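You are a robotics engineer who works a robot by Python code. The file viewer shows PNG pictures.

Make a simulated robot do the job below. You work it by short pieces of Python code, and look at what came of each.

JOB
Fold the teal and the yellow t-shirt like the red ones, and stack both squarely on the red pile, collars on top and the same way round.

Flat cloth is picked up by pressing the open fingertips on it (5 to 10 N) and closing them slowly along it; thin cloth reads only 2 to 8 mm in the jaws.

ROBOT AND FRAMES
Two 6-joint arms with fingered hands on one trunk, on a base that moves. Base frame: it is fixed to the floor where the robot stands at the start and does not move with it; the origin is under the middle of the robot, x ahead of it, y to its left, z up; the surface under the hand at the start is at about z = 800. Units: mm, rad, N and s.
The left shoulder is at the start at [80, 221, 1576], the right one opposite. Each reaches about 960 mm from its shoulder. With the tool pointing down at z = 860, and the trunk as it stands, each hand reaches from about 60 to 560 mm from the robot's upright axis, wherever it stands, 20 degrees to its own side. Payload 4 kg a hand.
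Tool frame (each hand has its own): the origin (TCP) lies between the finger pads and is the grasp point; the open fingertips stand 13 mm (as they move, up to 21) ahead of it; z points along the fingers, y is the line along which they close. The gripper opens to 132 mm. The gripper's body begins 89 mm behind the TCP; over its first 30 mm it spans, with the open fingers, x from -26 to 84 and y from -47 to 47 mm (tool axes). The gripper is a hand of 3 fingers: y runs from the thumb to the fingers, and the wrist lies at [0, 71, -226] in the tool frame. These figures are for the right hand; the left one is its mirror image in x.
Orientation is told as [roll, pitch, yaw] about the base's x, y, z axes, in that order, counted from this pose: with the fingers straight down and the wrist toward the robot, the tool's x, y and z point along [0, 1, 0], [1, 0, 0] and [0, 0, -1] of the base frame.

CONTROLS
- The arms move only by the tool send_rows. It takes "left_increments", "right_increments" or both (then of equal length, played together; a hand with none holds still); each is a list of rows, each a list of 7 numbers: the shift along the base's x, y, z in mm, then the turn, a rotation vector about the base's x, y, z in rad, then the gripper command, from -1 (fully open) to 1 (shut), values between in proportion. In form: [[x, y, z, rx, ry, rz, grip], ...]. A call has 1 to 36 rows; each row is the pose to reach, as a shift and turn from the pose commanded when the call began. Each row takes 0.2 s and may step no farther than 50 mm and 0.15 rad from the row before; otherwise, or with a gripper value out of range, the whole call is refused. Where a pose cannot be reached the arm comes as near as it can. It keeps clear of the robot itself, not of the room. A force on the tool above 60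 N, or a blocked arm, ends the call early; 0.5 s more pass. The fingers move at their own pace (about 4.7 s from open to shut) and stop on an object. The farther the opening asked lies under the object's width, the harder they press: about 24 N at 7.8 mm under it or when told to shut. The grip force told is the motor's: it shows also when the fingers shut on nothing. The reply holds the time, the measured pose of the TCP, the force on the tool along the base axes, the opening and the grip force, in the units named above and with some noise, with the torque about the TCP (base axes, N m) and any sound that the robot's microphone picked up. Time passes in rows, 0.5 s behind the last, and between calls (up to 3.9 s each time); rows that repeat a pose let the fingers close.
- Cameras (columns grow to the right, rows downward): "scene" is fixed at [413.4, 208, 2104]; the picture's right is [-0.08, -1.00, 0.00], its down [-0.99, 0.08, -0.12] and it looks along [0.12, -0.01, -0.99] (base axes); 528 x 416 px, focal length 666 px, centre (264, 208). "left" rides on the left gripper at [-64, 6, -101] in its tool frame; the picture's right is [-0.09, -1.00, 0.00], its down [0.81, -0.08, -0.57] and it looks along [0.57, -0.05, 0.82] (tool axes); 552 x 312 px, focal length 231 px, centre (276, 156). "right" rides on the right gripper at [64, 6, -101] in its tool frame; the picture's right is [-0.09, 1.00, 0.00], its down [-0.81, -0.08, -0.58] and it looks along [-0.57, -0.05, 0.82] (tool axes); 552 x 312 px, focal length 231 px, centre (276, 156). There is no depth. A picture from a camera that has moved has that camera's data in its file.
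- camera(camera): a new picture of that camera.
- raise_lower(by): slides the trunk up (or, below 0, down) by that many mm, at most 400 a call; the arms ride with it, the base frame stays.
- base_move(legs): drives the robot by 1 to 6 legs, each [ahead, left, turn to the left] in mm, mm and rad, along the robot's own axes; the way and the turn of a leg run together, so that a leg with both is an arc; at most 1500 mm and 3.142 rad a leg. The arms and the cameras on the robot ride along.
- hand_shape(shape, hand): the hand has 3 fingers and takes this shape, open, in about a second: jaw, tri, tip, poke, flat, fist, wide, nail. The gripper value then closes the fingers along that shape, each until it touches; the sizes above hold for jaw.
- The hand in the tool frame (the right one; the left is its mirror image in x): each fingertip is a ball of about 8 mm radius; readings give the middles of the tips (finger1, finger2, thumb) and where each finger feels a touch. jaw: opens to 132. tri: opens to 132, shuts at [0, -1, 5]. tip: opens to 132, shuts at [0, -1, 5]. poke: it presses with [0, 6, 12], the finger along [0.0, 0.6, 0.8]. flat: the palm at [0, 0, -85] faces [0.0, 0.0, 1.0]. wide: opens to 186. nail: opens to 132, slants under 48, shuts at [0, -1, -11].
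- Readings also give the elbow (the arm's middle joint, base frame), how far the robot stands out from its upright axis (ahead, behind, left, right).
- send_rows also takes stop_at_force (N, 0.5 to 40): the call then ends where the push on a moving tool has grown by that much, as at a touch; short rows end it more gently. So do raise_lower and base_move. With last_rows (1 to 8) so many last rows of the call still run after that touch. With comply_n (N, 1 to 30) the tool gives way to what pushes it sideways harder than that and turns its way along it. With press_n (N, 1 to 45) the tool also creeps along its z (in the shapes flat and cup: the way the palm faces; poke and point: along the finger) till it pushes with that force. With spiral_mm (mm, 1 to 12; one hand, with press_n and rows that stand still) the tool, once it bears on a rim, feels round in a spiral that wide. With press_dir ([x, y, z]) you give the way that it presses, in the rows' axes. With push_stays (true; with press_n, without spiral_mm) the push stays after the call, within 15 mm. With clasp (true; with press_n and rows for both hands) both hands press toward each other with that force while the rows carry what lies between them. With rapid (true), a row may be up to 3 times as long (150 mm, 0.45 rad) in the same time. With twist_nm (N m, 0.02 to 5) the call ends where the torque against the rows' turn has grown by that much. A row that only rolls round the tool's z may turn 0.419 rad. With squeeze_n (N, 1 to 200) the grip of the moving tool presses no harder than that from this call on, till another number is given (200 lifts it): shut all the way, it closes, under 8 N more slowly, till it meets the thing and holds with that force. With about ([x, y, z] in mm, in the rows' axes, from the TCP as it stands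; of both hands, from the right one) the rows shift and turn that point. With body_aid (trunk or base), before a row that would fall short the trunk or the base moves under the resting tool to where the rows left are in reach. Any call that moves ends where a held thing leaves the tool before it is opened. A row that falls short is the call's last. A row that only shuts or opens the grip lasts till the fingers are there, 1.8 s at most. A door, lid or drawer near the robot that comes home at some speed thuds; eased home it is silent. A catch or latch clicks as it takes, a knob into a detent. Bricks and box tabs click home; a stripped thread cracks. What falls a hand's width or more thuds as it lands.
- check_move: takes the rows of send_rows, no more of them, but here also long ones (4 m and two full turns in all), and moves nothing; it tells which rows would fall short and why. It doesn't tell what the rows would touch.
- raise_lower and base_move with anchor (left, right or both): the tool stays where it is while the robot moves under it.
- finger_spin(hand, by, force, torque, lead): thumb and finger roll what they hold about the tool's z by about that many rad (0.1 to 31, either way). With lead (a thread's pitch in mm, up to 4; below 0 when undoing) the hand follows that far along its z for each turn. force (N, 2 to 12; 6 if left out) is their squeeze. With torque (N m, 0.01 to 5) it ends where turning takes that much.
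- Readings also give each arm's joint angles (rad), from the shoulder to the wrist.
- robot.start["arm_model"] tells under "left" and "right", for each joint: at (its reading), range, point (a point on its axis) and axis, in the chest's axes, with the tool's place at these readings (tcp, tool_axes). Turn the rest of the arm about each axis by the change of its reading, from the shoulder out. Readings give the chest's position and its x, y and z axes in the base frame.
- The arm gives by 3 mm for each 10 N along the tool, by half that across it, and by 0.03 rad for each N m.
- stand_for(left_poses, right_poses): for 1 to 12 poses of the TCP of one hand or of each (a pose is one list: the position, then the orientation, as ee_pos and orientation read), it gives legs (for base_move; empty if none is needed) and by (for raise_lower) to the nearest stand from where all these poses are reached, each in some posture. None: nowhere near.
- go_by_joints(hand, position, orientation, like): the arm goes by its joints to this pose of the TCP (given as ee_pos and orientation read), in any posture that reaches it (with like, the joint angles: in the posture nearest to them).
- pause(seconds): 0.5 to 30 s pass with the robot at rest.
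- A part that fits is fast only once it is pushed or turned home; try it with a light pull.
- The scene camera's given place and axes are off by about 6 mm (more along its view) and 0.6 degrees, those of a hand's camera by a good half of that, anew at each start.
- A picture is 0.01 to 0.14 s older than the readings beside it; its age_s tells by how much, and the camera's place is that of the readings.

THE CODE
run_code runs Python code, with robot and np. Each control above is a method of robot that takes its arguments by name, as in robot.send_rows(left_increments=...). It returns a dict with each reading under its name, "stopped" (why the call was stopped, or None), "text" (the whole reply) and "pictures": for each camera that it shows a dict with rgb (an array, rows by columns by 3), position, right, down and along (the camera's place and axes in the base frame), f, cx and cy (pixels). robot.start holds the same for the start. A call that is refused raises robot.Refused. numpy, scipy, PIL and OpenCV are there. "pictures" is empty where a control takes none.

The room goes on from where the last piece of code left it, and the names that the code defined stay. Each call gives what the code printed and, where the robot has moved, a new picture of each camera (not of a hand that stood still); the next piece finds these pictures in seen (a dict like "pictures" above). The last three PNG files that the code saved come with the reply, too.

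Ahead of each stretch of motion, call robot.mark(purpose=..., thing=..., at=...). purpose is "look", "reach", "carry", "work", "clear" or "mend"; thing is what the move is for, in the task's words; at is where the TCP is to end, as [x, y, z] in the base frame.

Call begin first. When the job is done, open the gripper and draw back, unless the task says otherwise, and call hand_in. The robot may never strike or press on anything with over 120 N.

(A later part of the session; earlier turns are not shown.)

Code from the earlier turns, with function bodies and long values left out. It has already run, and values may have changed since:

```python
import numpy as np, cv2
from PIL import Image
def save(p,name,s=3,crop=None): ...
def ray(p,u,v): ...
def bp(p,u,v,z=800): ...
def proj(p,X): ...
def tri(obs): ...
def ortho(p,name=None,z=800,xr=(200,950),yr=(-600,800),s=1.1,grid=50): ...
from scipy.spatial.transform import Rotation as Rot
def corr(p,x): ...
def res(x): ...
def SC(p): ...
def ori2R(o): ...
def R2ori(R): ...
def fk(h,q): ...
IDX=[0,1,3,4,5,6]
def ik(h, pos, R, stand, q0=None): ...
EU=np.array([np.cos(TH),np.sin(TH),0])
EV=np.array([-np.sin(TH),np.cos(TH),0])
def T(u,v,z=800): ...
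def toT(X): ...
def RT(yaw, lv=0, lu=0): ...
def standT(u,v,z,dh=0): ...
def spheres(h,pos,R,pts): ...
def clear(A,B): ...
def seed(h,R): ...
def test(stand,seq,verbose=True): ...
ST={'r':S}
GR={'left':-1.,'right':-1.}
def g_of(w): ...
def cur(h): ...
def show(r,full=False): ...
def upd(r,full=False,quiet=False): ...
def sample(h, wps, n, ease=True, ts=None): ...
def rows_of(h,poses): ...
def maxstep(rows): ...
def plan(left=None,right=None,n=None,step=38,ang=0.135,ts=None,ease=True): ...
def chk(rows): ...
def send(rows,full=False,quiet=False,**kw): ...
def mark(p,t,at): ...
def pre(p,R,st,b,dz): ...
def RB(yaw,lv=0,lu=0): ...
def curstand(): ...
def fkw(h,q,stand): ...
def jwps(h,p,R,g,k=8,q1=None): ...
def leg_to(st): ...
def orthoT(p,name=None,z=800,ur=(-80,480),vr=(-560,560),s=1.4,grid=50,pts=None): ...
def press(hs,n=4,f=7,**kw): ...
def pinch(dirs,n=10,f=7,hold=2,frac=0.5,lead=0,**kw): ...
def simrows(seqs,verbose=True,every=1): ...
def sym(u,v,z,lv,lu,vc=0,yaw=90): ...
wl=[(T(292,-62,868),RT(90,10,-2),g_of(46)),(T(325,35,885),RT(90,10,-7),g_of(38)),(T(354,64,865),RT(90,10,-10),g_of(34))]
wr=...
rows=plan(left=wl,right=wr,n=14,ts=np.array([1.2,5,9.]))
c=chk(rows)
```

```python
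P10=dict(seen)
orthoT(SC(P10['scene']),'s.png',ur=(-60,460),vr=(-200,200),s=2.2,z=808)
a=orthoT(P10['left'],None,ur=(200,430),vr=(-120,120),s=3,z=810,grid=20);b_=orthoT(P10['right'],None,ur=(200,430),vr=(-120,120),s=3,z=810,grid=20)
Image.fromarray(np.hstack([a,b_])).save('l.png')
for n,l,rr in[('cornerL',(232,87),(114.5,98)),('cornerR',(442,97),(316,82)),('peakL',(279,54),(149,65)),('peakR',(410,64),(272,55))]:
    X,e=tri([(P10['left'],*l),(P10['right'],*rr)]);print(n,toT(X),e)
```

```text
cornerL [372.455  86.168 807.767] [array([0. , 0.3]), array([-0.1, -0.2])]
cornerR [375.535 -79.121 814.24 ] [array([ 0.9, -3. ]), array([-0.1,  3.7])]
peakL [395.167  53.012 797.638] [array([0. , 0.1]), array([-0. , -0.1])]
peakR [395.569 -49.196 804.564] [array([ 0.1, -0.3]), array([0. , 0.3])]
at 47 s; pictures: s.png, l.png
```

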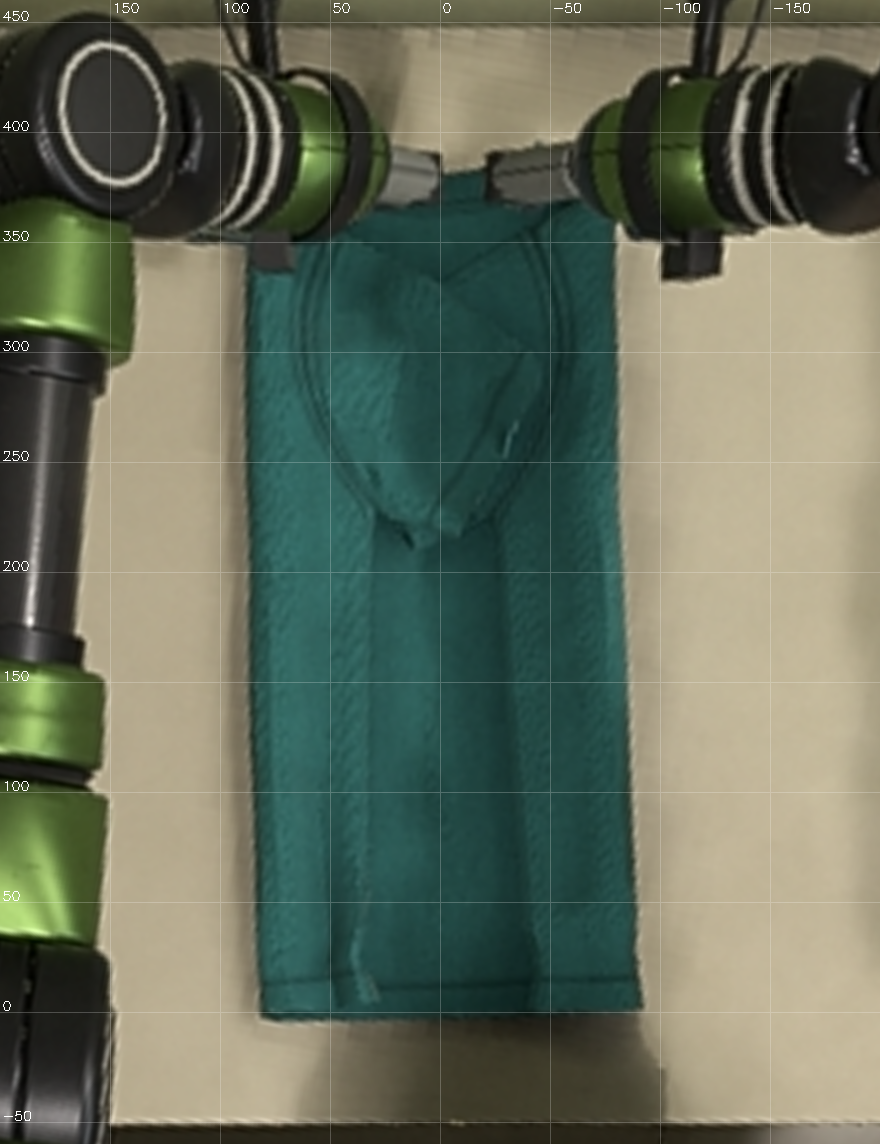

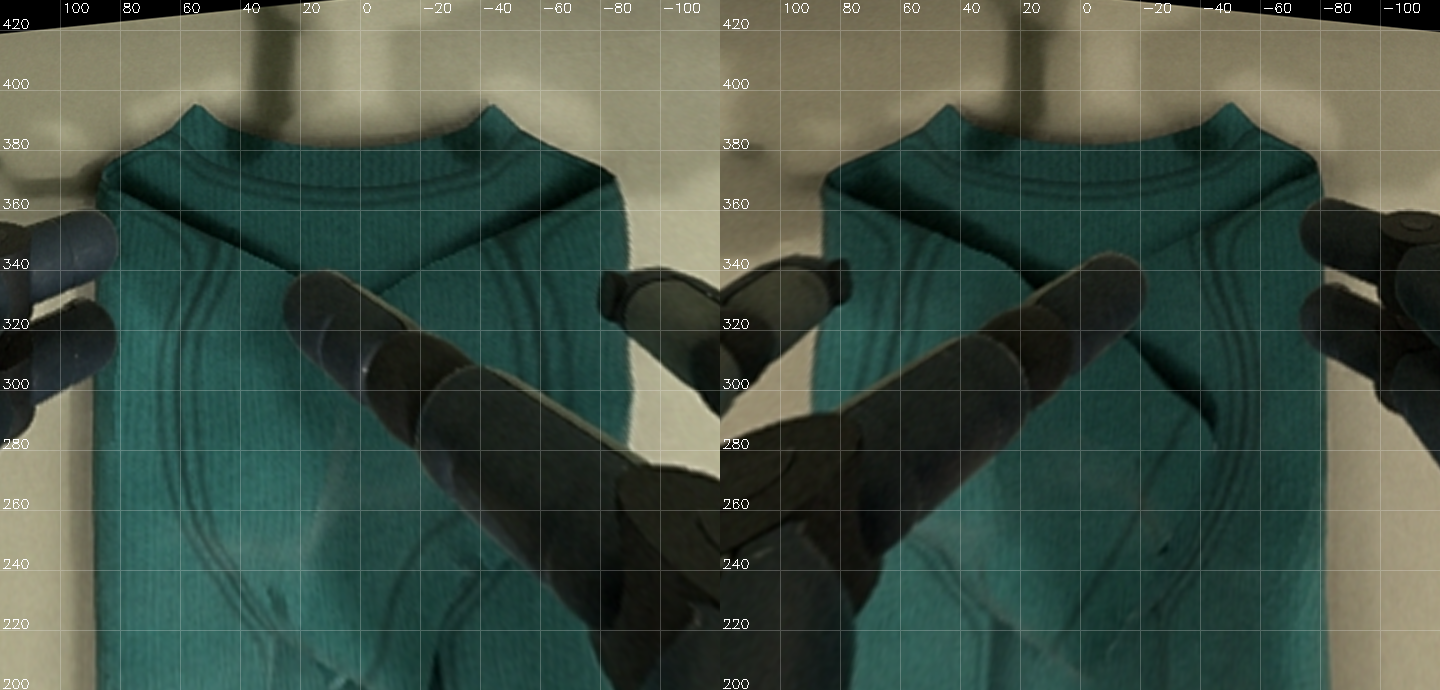

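```python
mark('reach','teal t-shirt, shoulders',T(349,64,820))
rows=plan(left=[(T(349,64.5,827),RT(79,6,-9),g_of(28))],right=[(T(349,-57.5,827),RT(-79,-6,-9),g_of(29))],n=4)
c=chk(rows)
if 'short' not in c['text']:
    r=send(rows)
    r=press(['left','right'],4,7)
    print(r['left_fingertips'],r['right_fingertips'])
```

```text
rows [4, 4] check: every row is in reach
left fingertips at the last pose, as now bent (base frame): [[789.0, 167.0, 823.0], [765.0, 170.0, 818.0], [772.0, 118.0, 825.0]]
right fingertips at the last pose, as now bent (base frame): [[806.0, 3.0, 823.0], [783.0, -4.0, 819.0], [779.0, 48.0, 826.0]]
t 48.4 stopped None base [69.9, 10.6, 0.105] chest z 1379.8
  left T [348.6  63.4 827.1] ori [-0.18, 0.072, 1.473] F [1.0, -0.5, 0.0] w 28.2 gf 0.1 q [-0.11  0.72  0.73  0.79 -1.41  1.31]
  right T [348.6 -57.6 827.5] ori [0.18, 0.077, -1.265] F [0.2, 0.8, -0.2] w 28.8 gf 0.1 q [-0.11  0.73  0.73  0.8  -1.41  1.3 ]
   left joints allow a turn about the tool's z of : [0.349, -1.396]
   right joints allow a turn about the tool's z of : [1.396, -0.349]
t 49.7 stopped None base [69.9, 10.6, 0.105] chest z 1379.9
  left T [350.7  62.6 819. ] ori [-0.18, 0.07, 1.475] F [0.1, 0.1, 3.8] w 28.8 gf 0.0 q [-0.11  0.75  0.65  0.8  -1.37  1.27]
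  right T [351.3 -56.9 818.6] ori [0.182, 0.073, -1.269] F [-0.5, -0.2, 6.0] w 29.1 gf 0.0 q [-0.11  0.76  0.63  0.8  -1.37  1.26]
   left_mean force : [0.75, -0.25, 1.38]
   right_mean force : [0.04, 0.72, 1.53]
   left joints allow a turn about the tool's z of : [0.175, -1.396]
   right joints allow a turn about the tool's z of : [1.396, -0.175]
[[-12.1, 22.7, 5.0], [12.2, 22.6, 4.9], [-0.8, -23.2, 4.2]] [[12.0, 23.5, 6.3], [-11.6, 22.2, 5.3], [0.4, -22.6, 4.7]]
at 50 s; pictures: scene, right, left
```

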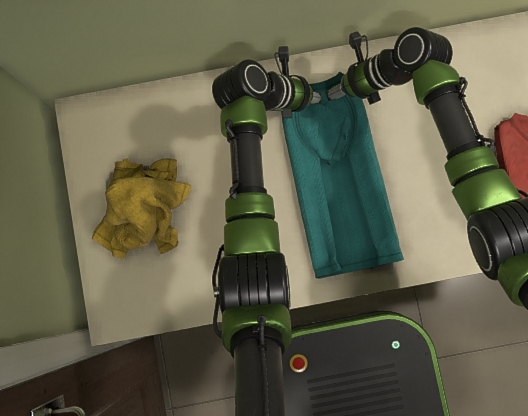

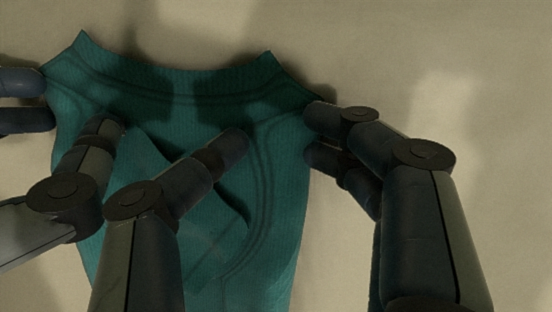

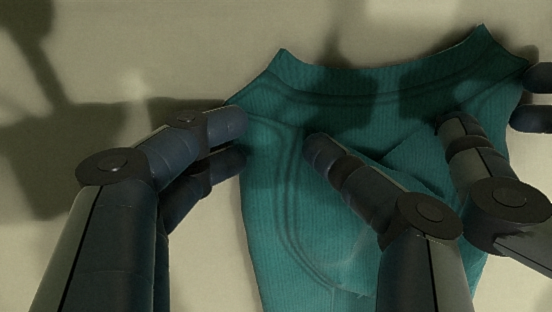

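```python
def pinch2(spec,n=10,f=7,hold=2,lead=2,**kw):
    # spec: h -> (shift vector over closing, rotvec over lead, rotvec over closing)
    rows={}
    for h,(sh,r1,r2) in spec.items():
        g0=GR[h];R=[]
        for i in range(1,lead+1): R.append([0,0,0,*map(float,np.array(r1)*i/lead),g0])
        for i in list(range(1,n+1))+[n]*hold:
            t=i/n;R.append([*map(float,np.array(sh)*t),*map(float,np.array(r1)+np.array(r2)*t),float(g0+(1-g0)*t)])
        rows[h]=R
    return send(rows,press_n=f,**kw)
d=np.radians
mark('work','teal t-shirt, pinch shoulders',T(351,58,816))
r=pinch2({'left':(-EV*5,EU*d(3)+EV*d(2),EU*d(2)),'right':(EV*5,-EU*d(3)+EV*d(2),-EU*d(2))},n=9,f=8,lead=3)
print(r['left_fingertips'],r['right_fingertips'])
```

```text
t 52.8 stopped None base [69.9, 10.6, 0.105] chest z 1379.8
  left T [352.5  57.6 814.6] ori [-0.131, -0.007, 1.48] F [0.9, 1.3, 7.7] w 10.5 gf 24.2 q [-0.15  0.83  0.51  0.72 -1.32  1.3 ]
  right T [353.2 -52.5 814.5] ori [0.122, -0.007, -1.272] F [-0.4, -0.4, 8.2] w 10.2 gf 23.7 q [-0.15  0.86  0.45  0.72 -1.31  1.28]
   left_mean force : [0.29, 1.56, 7.9]
   right_mean force : [-0.11, -0.51, 8.89]
   left joints allow a turn about the tool's z of : [0.0, -1.396]
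   right joints allow a turn about the tool's z of : [1.396, 0.0]
[[-12.1, 6.0, 1.2], [11.6, 7.6, 1.6], [-0.1, -4.2, 0.5]] [[11.5, 8.0, 3.5], [-11.7, 8.1, 4.0], [-0.4, -4.9, -0.9]]
at 53 s; pictures: scene, right, left
```

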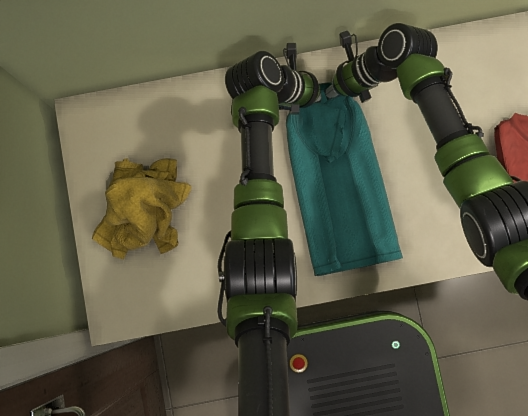

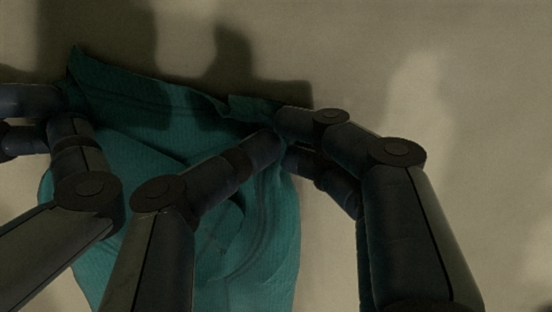

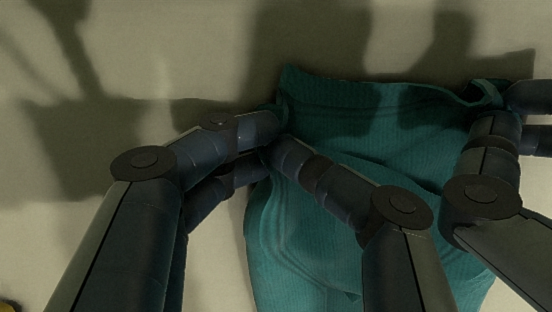

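```python
mark('work','teal t-shirt, fold in half',T(45,50,880))
pts=[(340,850,3,-9,2),(290,915,5,-15,1),(195,955,6,-27,-1),(100,925,6,-42,-3),(48,878,6,-52,-4)]
wl=[(T(u,vc+55,z),RT(79,lv,lu),1) for u,z,lv,lu,vc in pts]
wr=[(T(u,vc-55,z),RT(-79,-lv,lu),1) for u,z,lv,lu,vc in pts]
rows=plan(left=wl,right=wr,n=20)
c=chk(rows)
if 'short' not in c['text']: r=send(rows)
```

```text
rows [20, 20] check: every row is in reach
left fingertips at the last pose, as now bent (base frame): [[484.0, 104.0, 883.0], [469.0, 108.0, 864.0], [474.0, 94.0, 874.0]]
right fingertips at the last pose, as now bent (base frame): [[496.0, -14.0, 883.0], [483.0, -19.0, 864.0], [484.0, -4.0, 874.0]]
t 58.0 stopped None base [69.9, 10.6, 0.105] chest z 1379.8
  left T [ 46.8  50.4 874.2] ori [-0.909, -0.061, 1.51] F [2.7, 0.1, -0.5] w 8.7 gf 23.7 q [-0.46 -0.53  2.15  0.64 -0.75  1.22]
  right T [ 46.2 -58.2 874.9] ori [0.913, -0.058, -1.297] F [0.2, 1.9, -2.9] w 8.1 gf 23.7 q [-0.39 -0.55  2.16  0.72 -0.79  1.11]
   left joints allow a turn about the tool's z of : [5.236, -0.698]
   right joints allow a turn about the tool's z of : [0.698, -5.236]
at 58 s; pictures: scene, right, left
```

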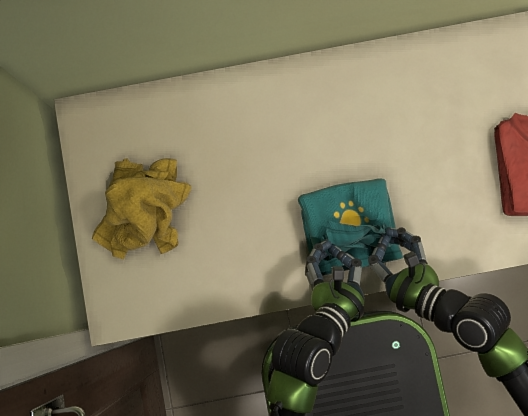

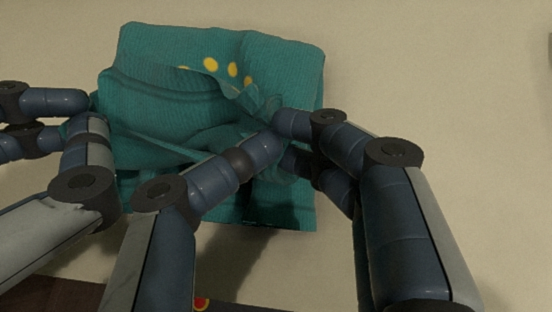

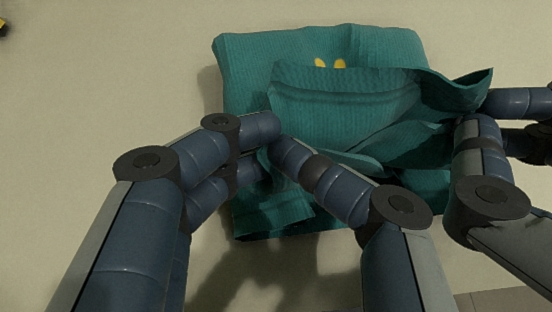

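```python
P11=dict(seen)
orthoT(SC(P11['scene']),'s.png',ur=(-60,260),vr=(-160,160),s=3.5,z=815)
save(P11['left'],'l.png',4,(180,0,552,270));save(P11['right'],'r.png',4,(0,0,372,270))
print('hem L',toT(bp(P11['left'],234,240,803)),'hem R',toT(bp(P11['right'],316,231,803)))
print('fold L',tri([(P11['left'],214,40),(P11['right'],124,24)])[0].__class__,toT(tri([(P11['left'],214,40),(P11['right'],124,24)])[0]),toT(tri([(P11['left'],418,33),(P11['right'],322,50)])[0]))
```

```text
hem L [  0.193  86.414 803.   ] hem R [  6.957 -92.913 803.   ]
fold L <class 'numpy.ndarray'> [161.363  89.475 830.905] [151.561 -85.314 829.962]
at 58 s; pictures: s.png, l.png, r.png
```

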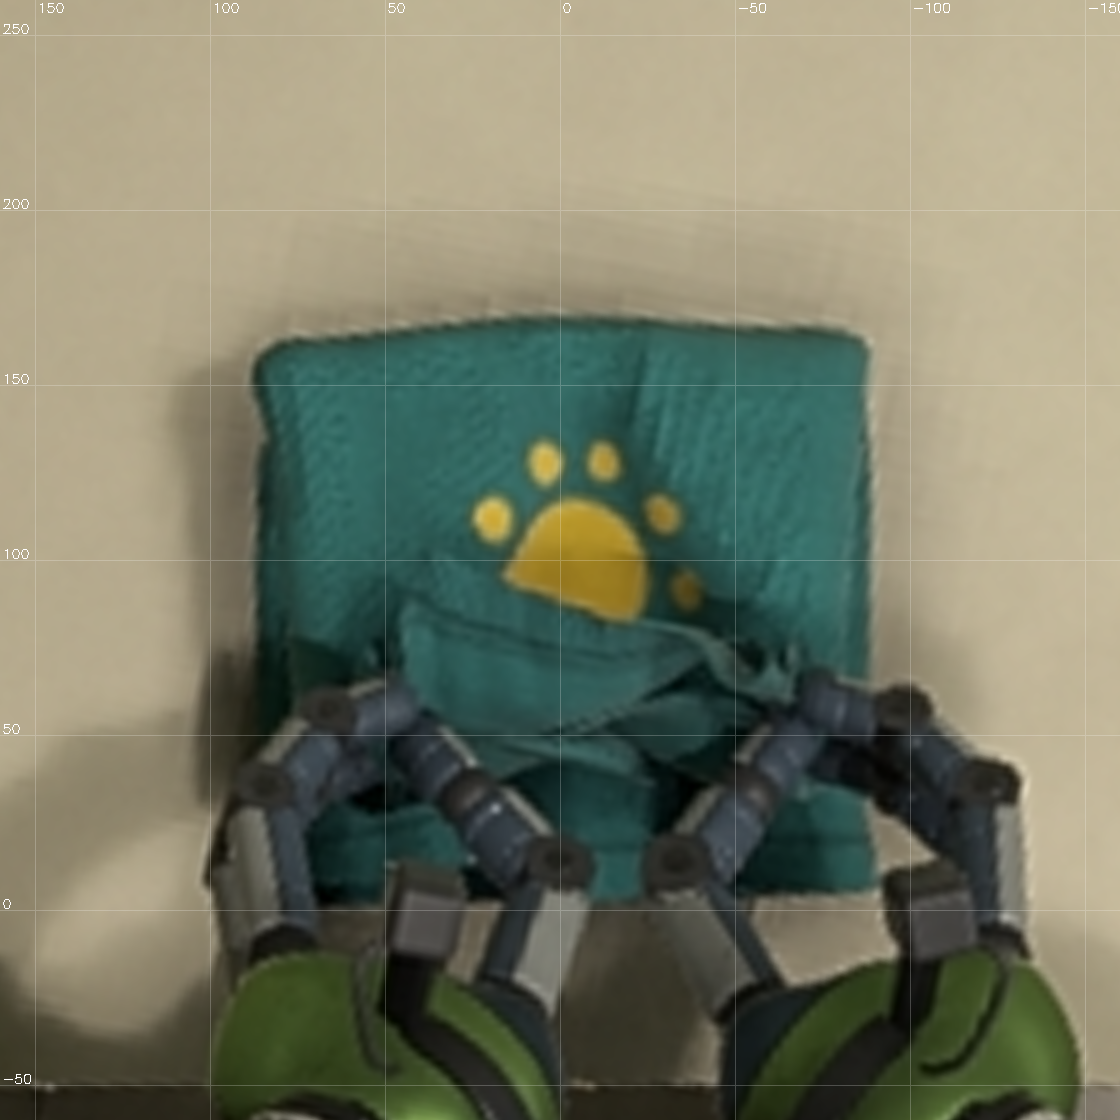

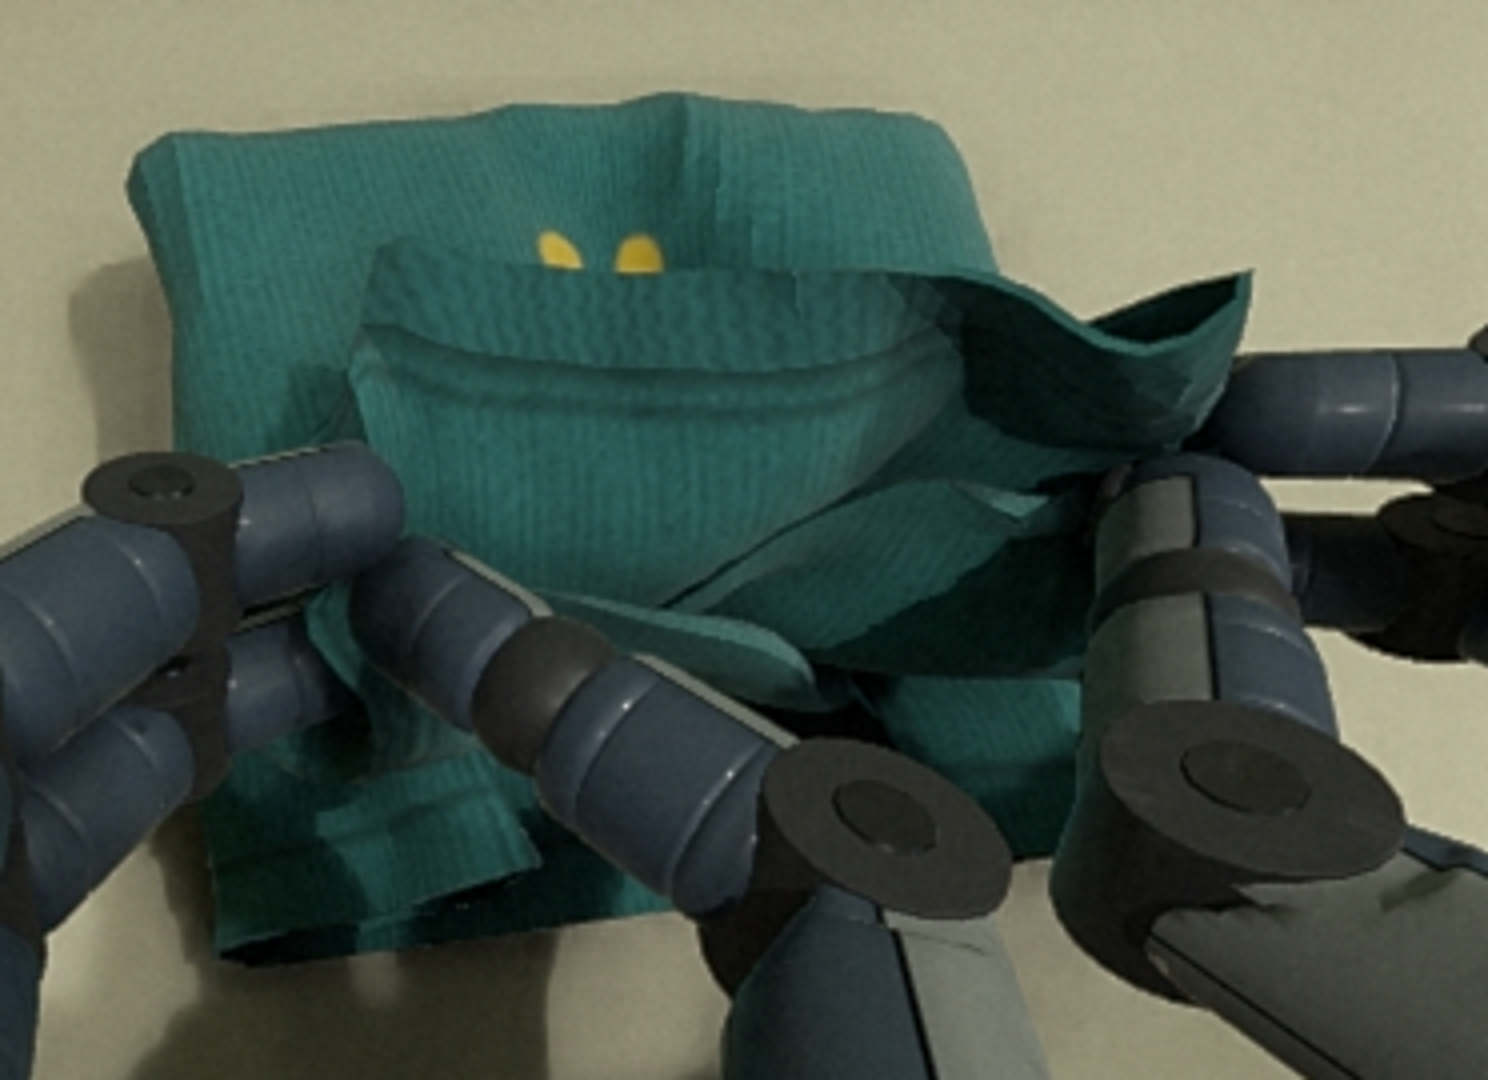

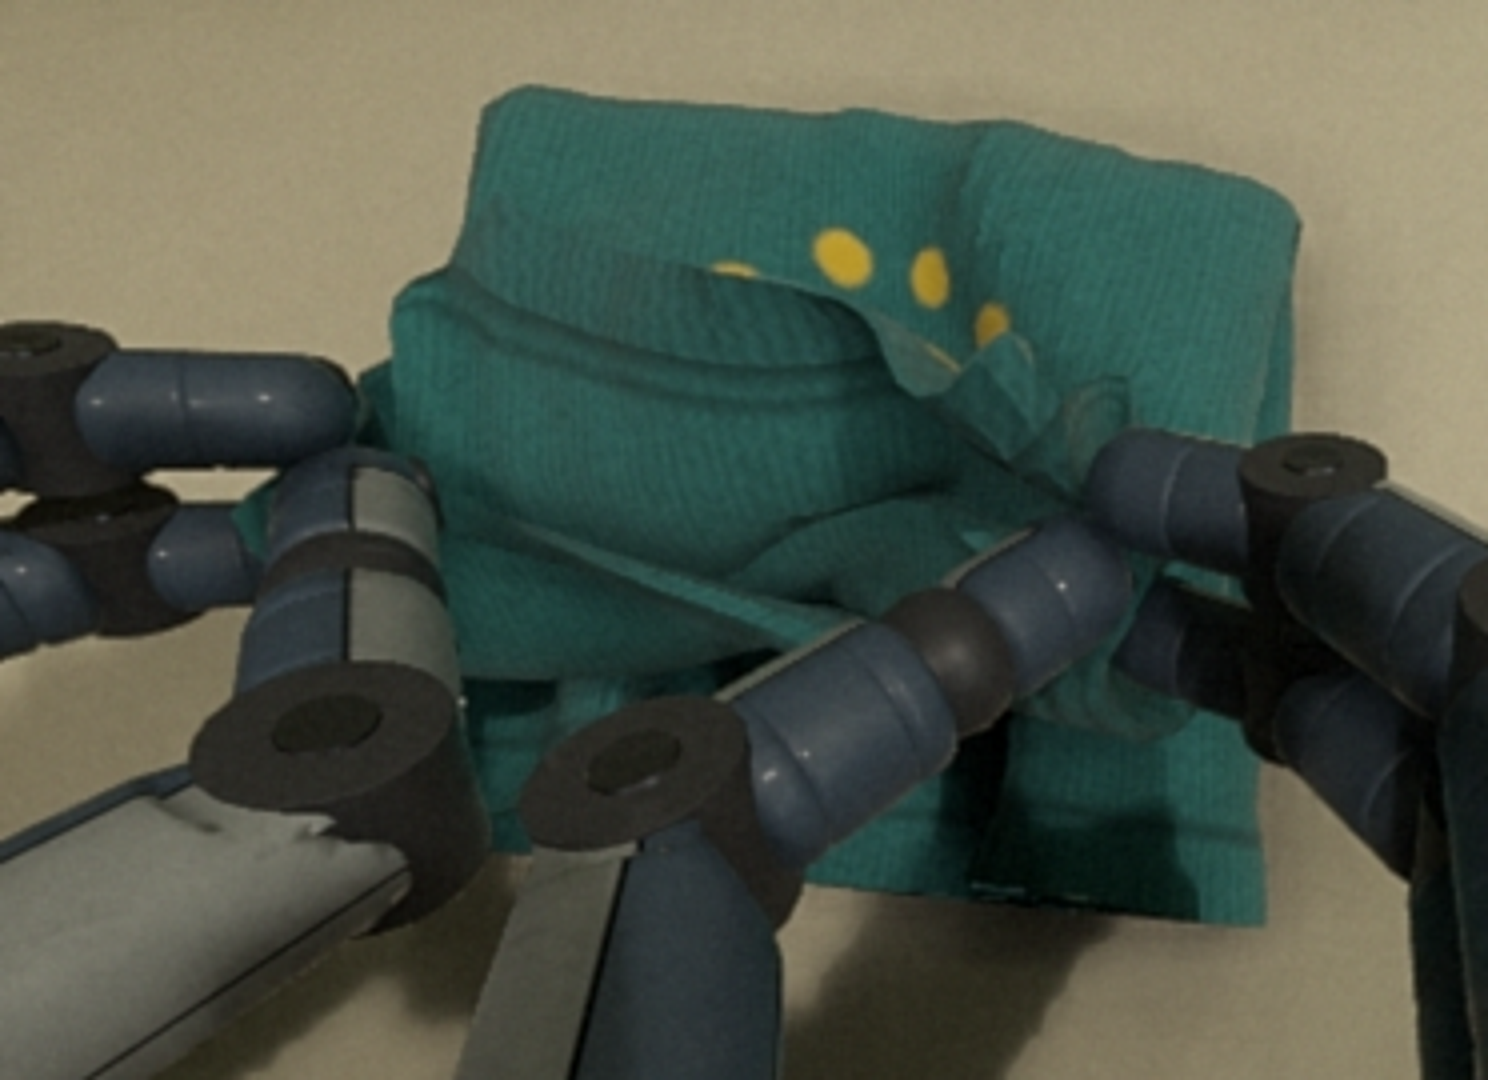

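```python
pts=[(52,866,6,-66,-3),(58,850,6,-84,-3)]
wl=[(T(u,vc+56,z),RT(79,lv,lu),1) for u,z,lv,lu,vc in pts]
wr=[(T(u,vc-56,z),RT(-79,-lv,lu),1) for u,z,lv,lu,vc in pts]
def RT2(yaw,lv,lu): # lean outward first, then pitch about v
    return Rot.from_rotvec(EV*np.radians(lu)).as_matrix()@RT(yaw,lv,0)
wl=[(T(u,vc+56,z),RT2(81,lv,lu),1) for u,z,lv,lu,vc in pts]
wr=[(T(u,vc-56,z),RT2(-81,-lv,lu),1) for u,z,lv,lu,vc in pts]
simrows([{'left':a,'right':b_} for a,b_ in zip(wl,wr)])
rows=plan(left=wl,right=wr,n=8)
c=chk(rows)
if 'short' not in c['text']: r=send(rows)
```

```text
0  l e=0 q=[-0.51 -0.58  2.02  0.9  -0.43  0.78] wall=380 wr=[-142.  146.  964.] r e=0 q=[-0.43 -0.6   2.03  1.   -0.5   0.66] wall=380 wr=[-142. -152.  964.] clr 45
1  l e=0 q=[-0.56 -0.54  1.75  2.19 -0.3  -0.73] wall=374 wr=[-157.  146.  884.] r e=0 q=[-0.47 -0.55  1.76  2.05 -0.37 -0.62] wall=374 wr=[-157. -152.  884.] clr 45
rows [8, 8] check: every row is in reach
left fingertips at the last pose, as now bent (base frame): [[488.0, 106.0, 863.0], [487.0, 112.0, 839.0], [485.0, 98.0, 850.0]]
right fingertips at the last pose, as now bent (base frame): [[501.0, -13.0, 862.0], [500.0, -17.0, 839.0], [496.0, -4.0, 849.0]]
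t 60.2 stopped None base [69.9, 10.6, 0.105] chest z 1379.8
  left T [ 57.5  53.2 850.7] ori [-1.464, -0.143, 1.552] F [3.5, -0.3, -0.6] w 7.2 gf 24.0 q [-0.54 -0.53  1.75  2.14 -0.31 -0.68]
  right T [ 57.9 -58.4 850.3] ori [1.47, -0.145, -1.346] F [-0.5, 3.7, -3.3] w 8.1 gf 24.0 q [-0.47 -0.55  1.75  2.05 -0.38 -0.62]
   left joints allow a turn about the tool's z of : [0.0, -0.524]
   right joints allow a turn about the tool's z of : [0.524, -0.175]
at 60 s; pictures: scene, right, left
```

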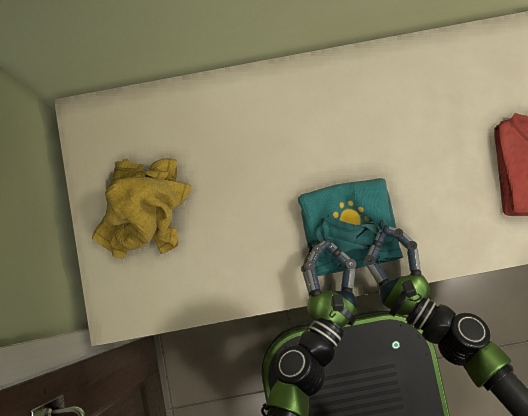

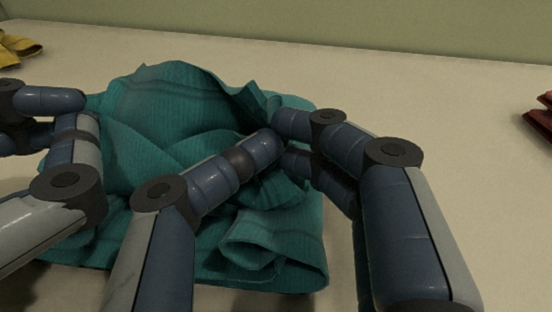

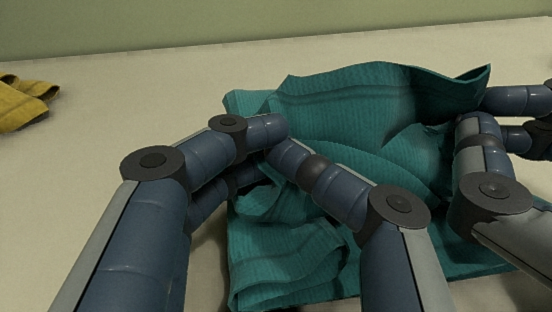

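```python
P12=dict(seen)
orthoT(SC(P12['scene']),'s.png',ur=(-60,260),vr=(-160,160),s=3.5,z=815)
save(P12['left'],'l.png',4,(180,30,552,312));save(P12['right'],'r.png',4,(0,30,372,312))
for n,l,rr in[('peakL',(289,75),(146,63)),('peakR',(490,65),(252,80)),('mid',(395,62),(178,61))]:
    X,e=tri([(P12['left'],*l),(P12['right'],*rr)]);print(n,toT(X),e)
```

```text
peakL [114.172  36.983 865.461] [array([-0. , -0.8]), array([0.1, 0.8])]
peakR [ 58.415 -47.136 884.133] [array([ 0.4, -2. ]), array([-0.1,  2.1])]
mid [ 71.381  -8.836 884.514] [array([ 0.2, -1.8]), array([0.1, 1.8])]
at 60 s; pictures: s.png, l.png, r.png
```

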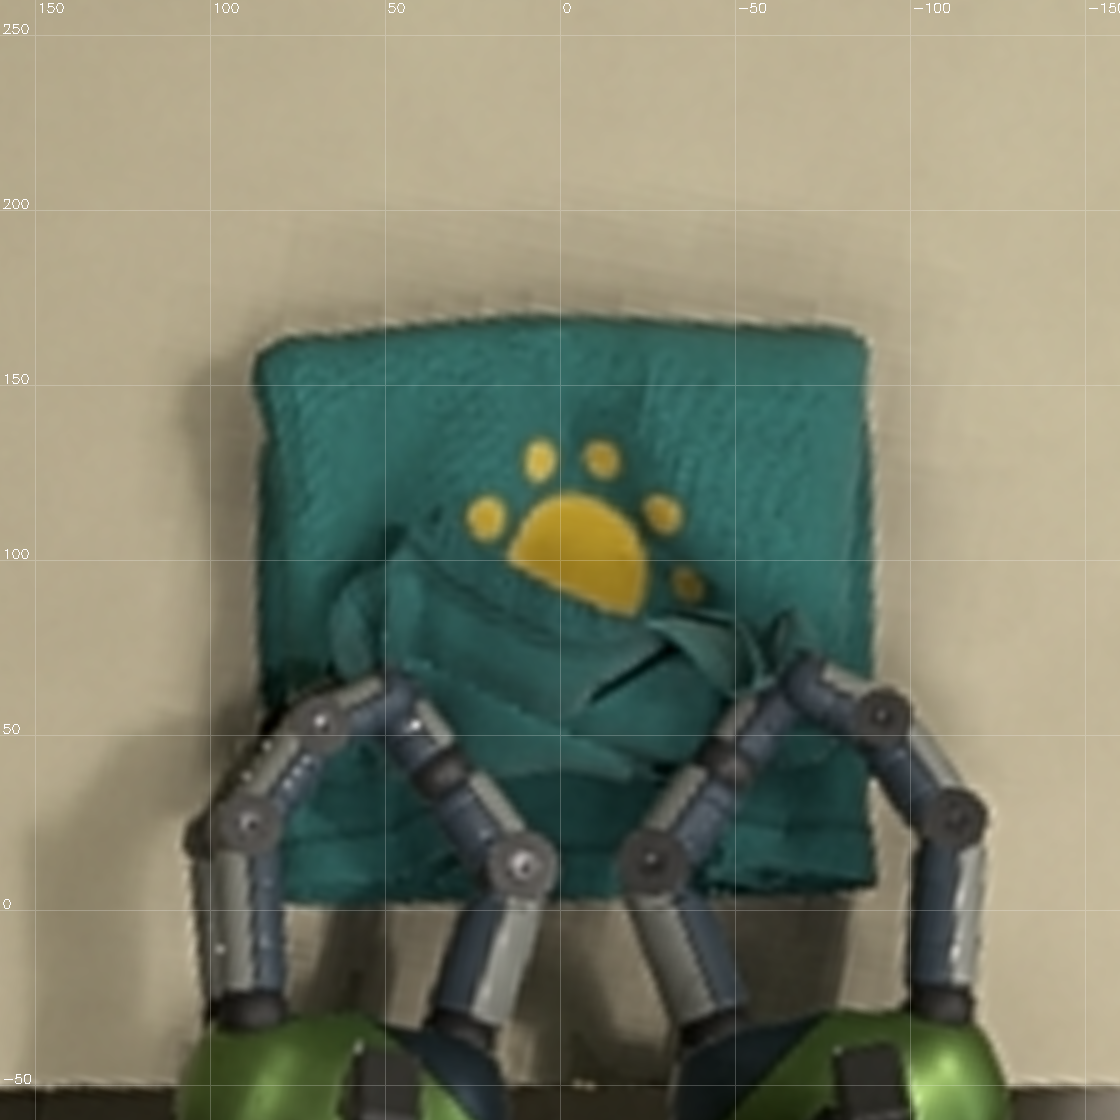

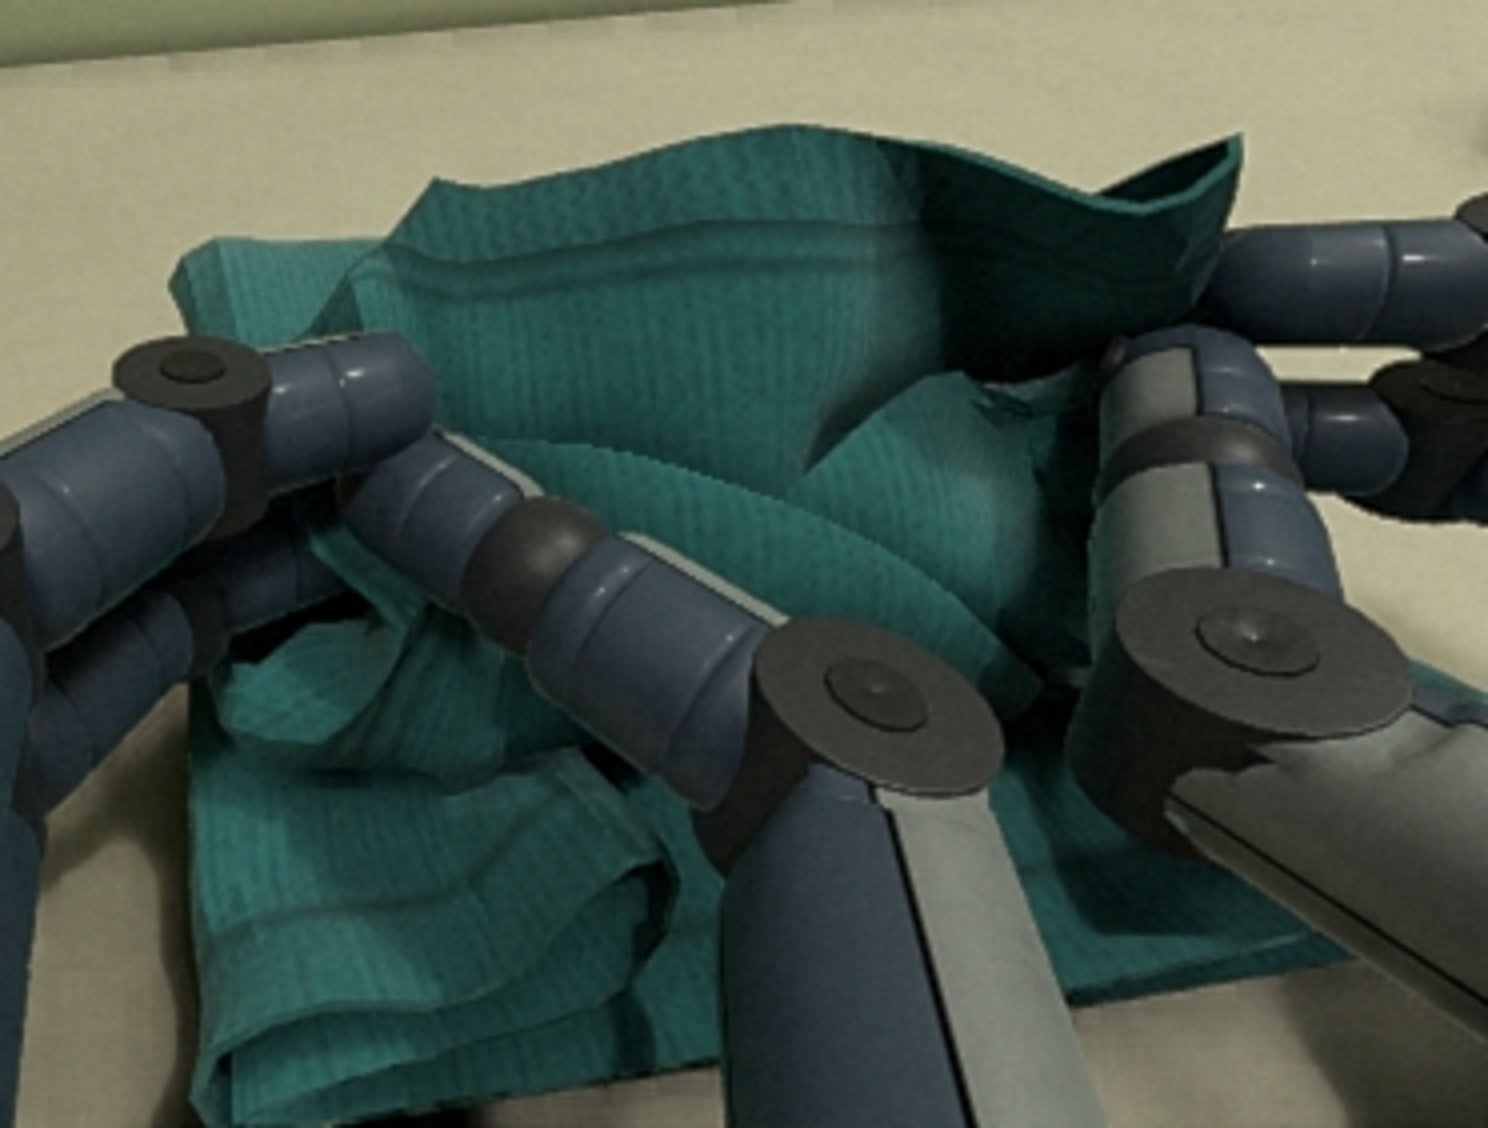

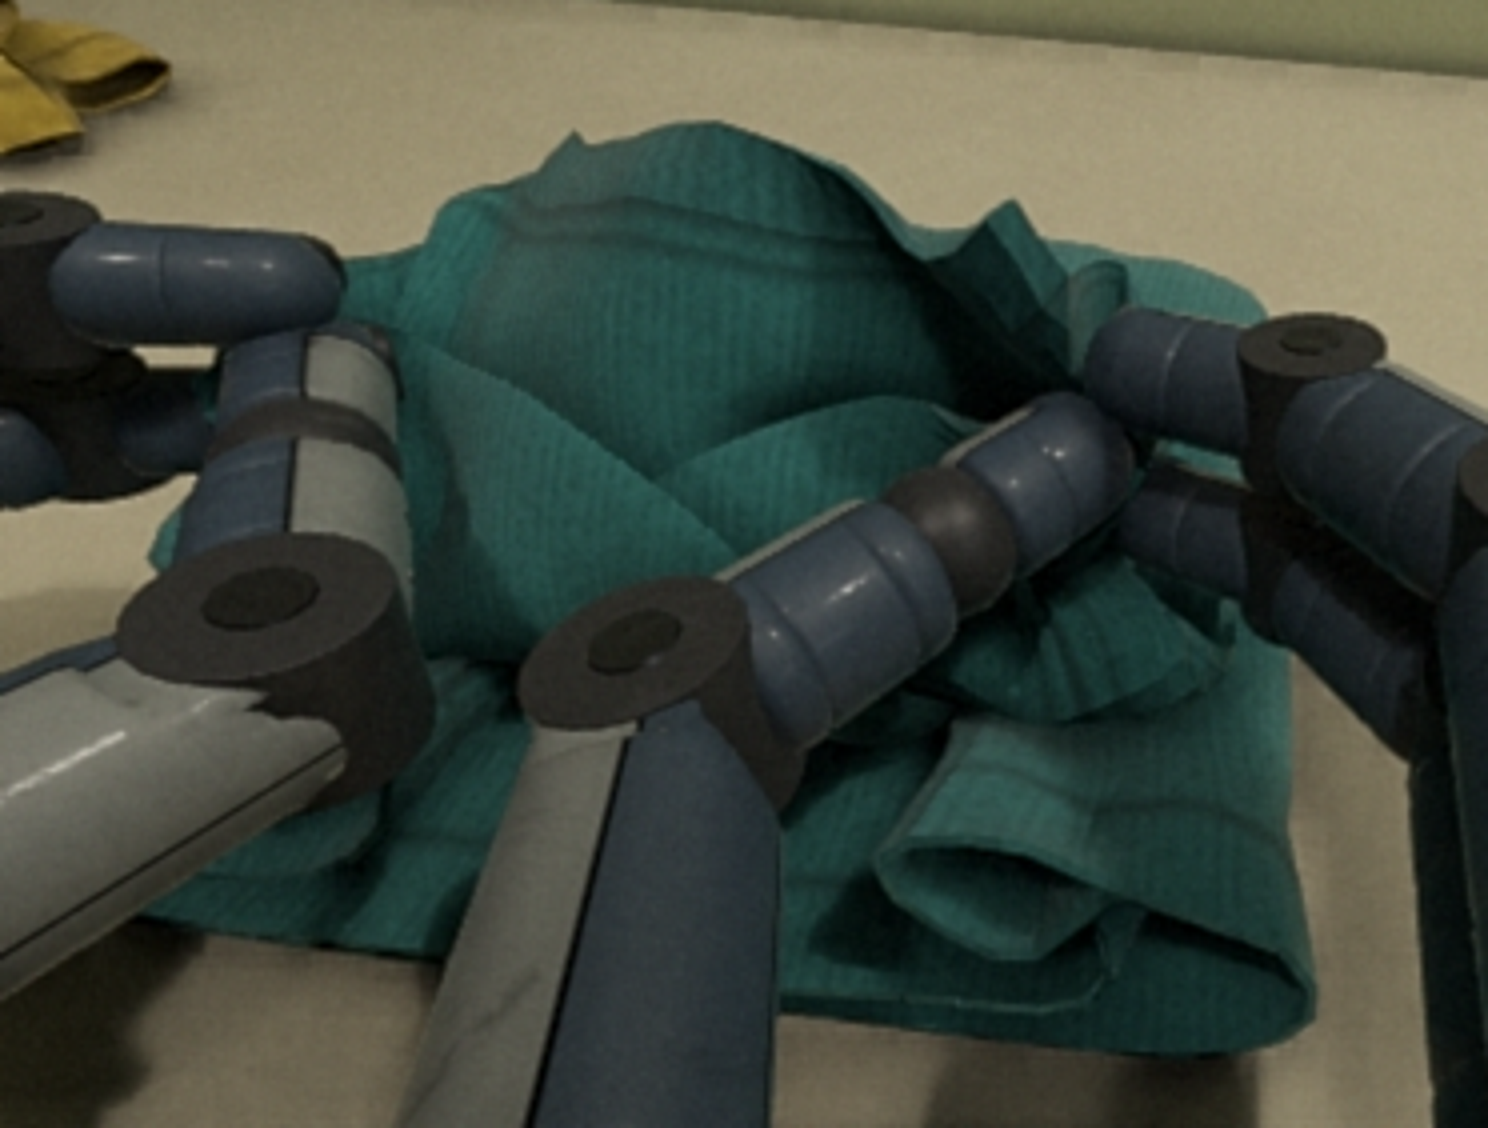

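```python
mark('mend','teal t-shirt, place of the half fold',T(100,53,858))
pts=[(85,890,6,-84,-3),(140,932,6,-84,-2),(178,940,6,-84,-1),(150,895,6,-84,-2),(104,860,6,-84,-3)]
wl=[(T(u,vc+56,z),RT2(81,lv,lu),1) for u,z,lv,lu,vc in pts]
wr=[(T(u,vc-56,z),RT2(-81,-lv,lu),1) for u,z,lv,lu,vc in pts]
simrows([{'left':a,'right':b_} for a,b_ in zip(wl,wr)])
rows=plan(left=wl,right=wr,n=18)
c=chk(rows)
if 'short' not in c['text']: r=send(rows)
```

```text
0  l e=0 q=[-0.48 -0.52  1.87  1.68 -0.33 -0.22] wall=347 wr=[-130.  146.  924.] r e=0 q=[-0.4  -0.54  1.88  1.66 -0.4  -0.22] wall=347 wr=[-130. -152.  924.] clr 45
1  l e=0 q=[-0.36 -0.42  1.93  1.29 -0.46  0.19] wall=292 wr=[-75. 147. 966.] r e=0 q=[-0.3  -0.43  1.94  1.32 -0.51  0.15] wall=292 wr=[ -75. -151.  966.] clr 45
2  l e=0 q=[-0.3  -0.33  1.89  1.23 -0.53  0.25] wall=254 wr=[-37. 148. 974.] r e=0 q=[-0.26 -0.33  1.9   1.25 -0.57  0.23] wall=254 wr=[ -37. -150.  974.] clr 45
3  l e=0 q=[-0.35 -0.37  1.79  1.48 -0.46 -0.03] wall=282 wr=[-65. 147. 929.] r e=0 q=[-0.29 -0.38  1.8   1.49 -0.51 -0.04] wall=282 wr=[ -65. -151.  929.] clr 45
4  l e=0 q=[-0.43 -0.45  1.73  1.82 -0.38 -0.37] wall=328 wr=[-111.  146.  894.] r e=0 q=[-0.36 -0.46  1.74  1.77 -0.45 -0.35] wall=328 wr=[-111. -152.  894.] clr 45
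rows [18, 18] check: every row is in reach
left fingertips at the last pose, as now bent (base frame): [[534.0, 108.0, 872.0], [533.0, 116.0, 849.0], [530.0, 104.0, 859.0]]
right fingertips at the last pose, as now bent (base frame): [[547.0, -8.0, 872.0], [546.0, -12.0, 848.0], [542.0, 1.0, 859.0]]
t 64.5 stopped None base [69.9, 10.6, 0.105] chest z 1379.8
  left T [104.2  53.2 859.5] ori [-1.464, -0.152, 1.56] F [4.3, -0.6, -1.3] w 7.2 gf 24.5 q [-0.43 -0.44  1.74  1.8  -0.37 -0.36]
  right T [104.2 -59.2 859.5] ori [1.468, -0.145, -1.353] F [0.3, 3.4, -3.8] w 8.1 gf 24.3 q [-0.37 -0.45  1.74  1.78 -0.44 -0.36]
   left joints allow a turn about the tool's z of : [0.0, -0.698]
   right joints allow a turn about the tool's z of : [0.698, -4.712]
at 64 s; pictures: scene, right, left
```

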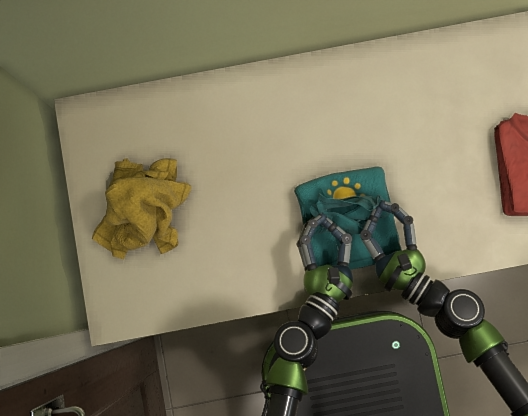

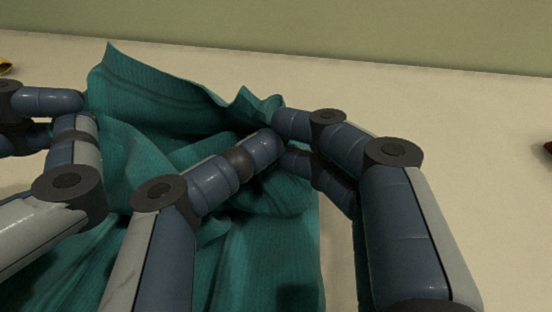

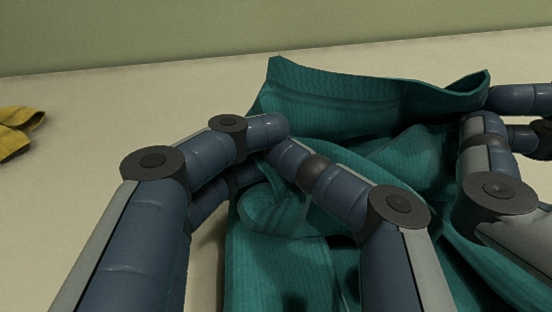

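```python
P13=dict(seen)
orthoT(SC(P13['scene']),'s.png',ur=(-60,260),vr=(-160,160),s=3.5,z=815)
for n,l,rr in[('peakL',(277,56),(108,41)),('peakR',(486,69),(243,85))]:
    X,e=tri([(P13['left'],*l),(P13['right'],*rr)]);print(n,toT(X),e)
```

```text
peakL [147.662  46.028 891.186] [array([-0.1, -0.7]), array([0.2, 0.7])]
peakR [104.021 -44.229 891.164] [array([ 0.3, -1.9]), array([-0.1,  1.9])]
at 64 s; pictures: s.png
```

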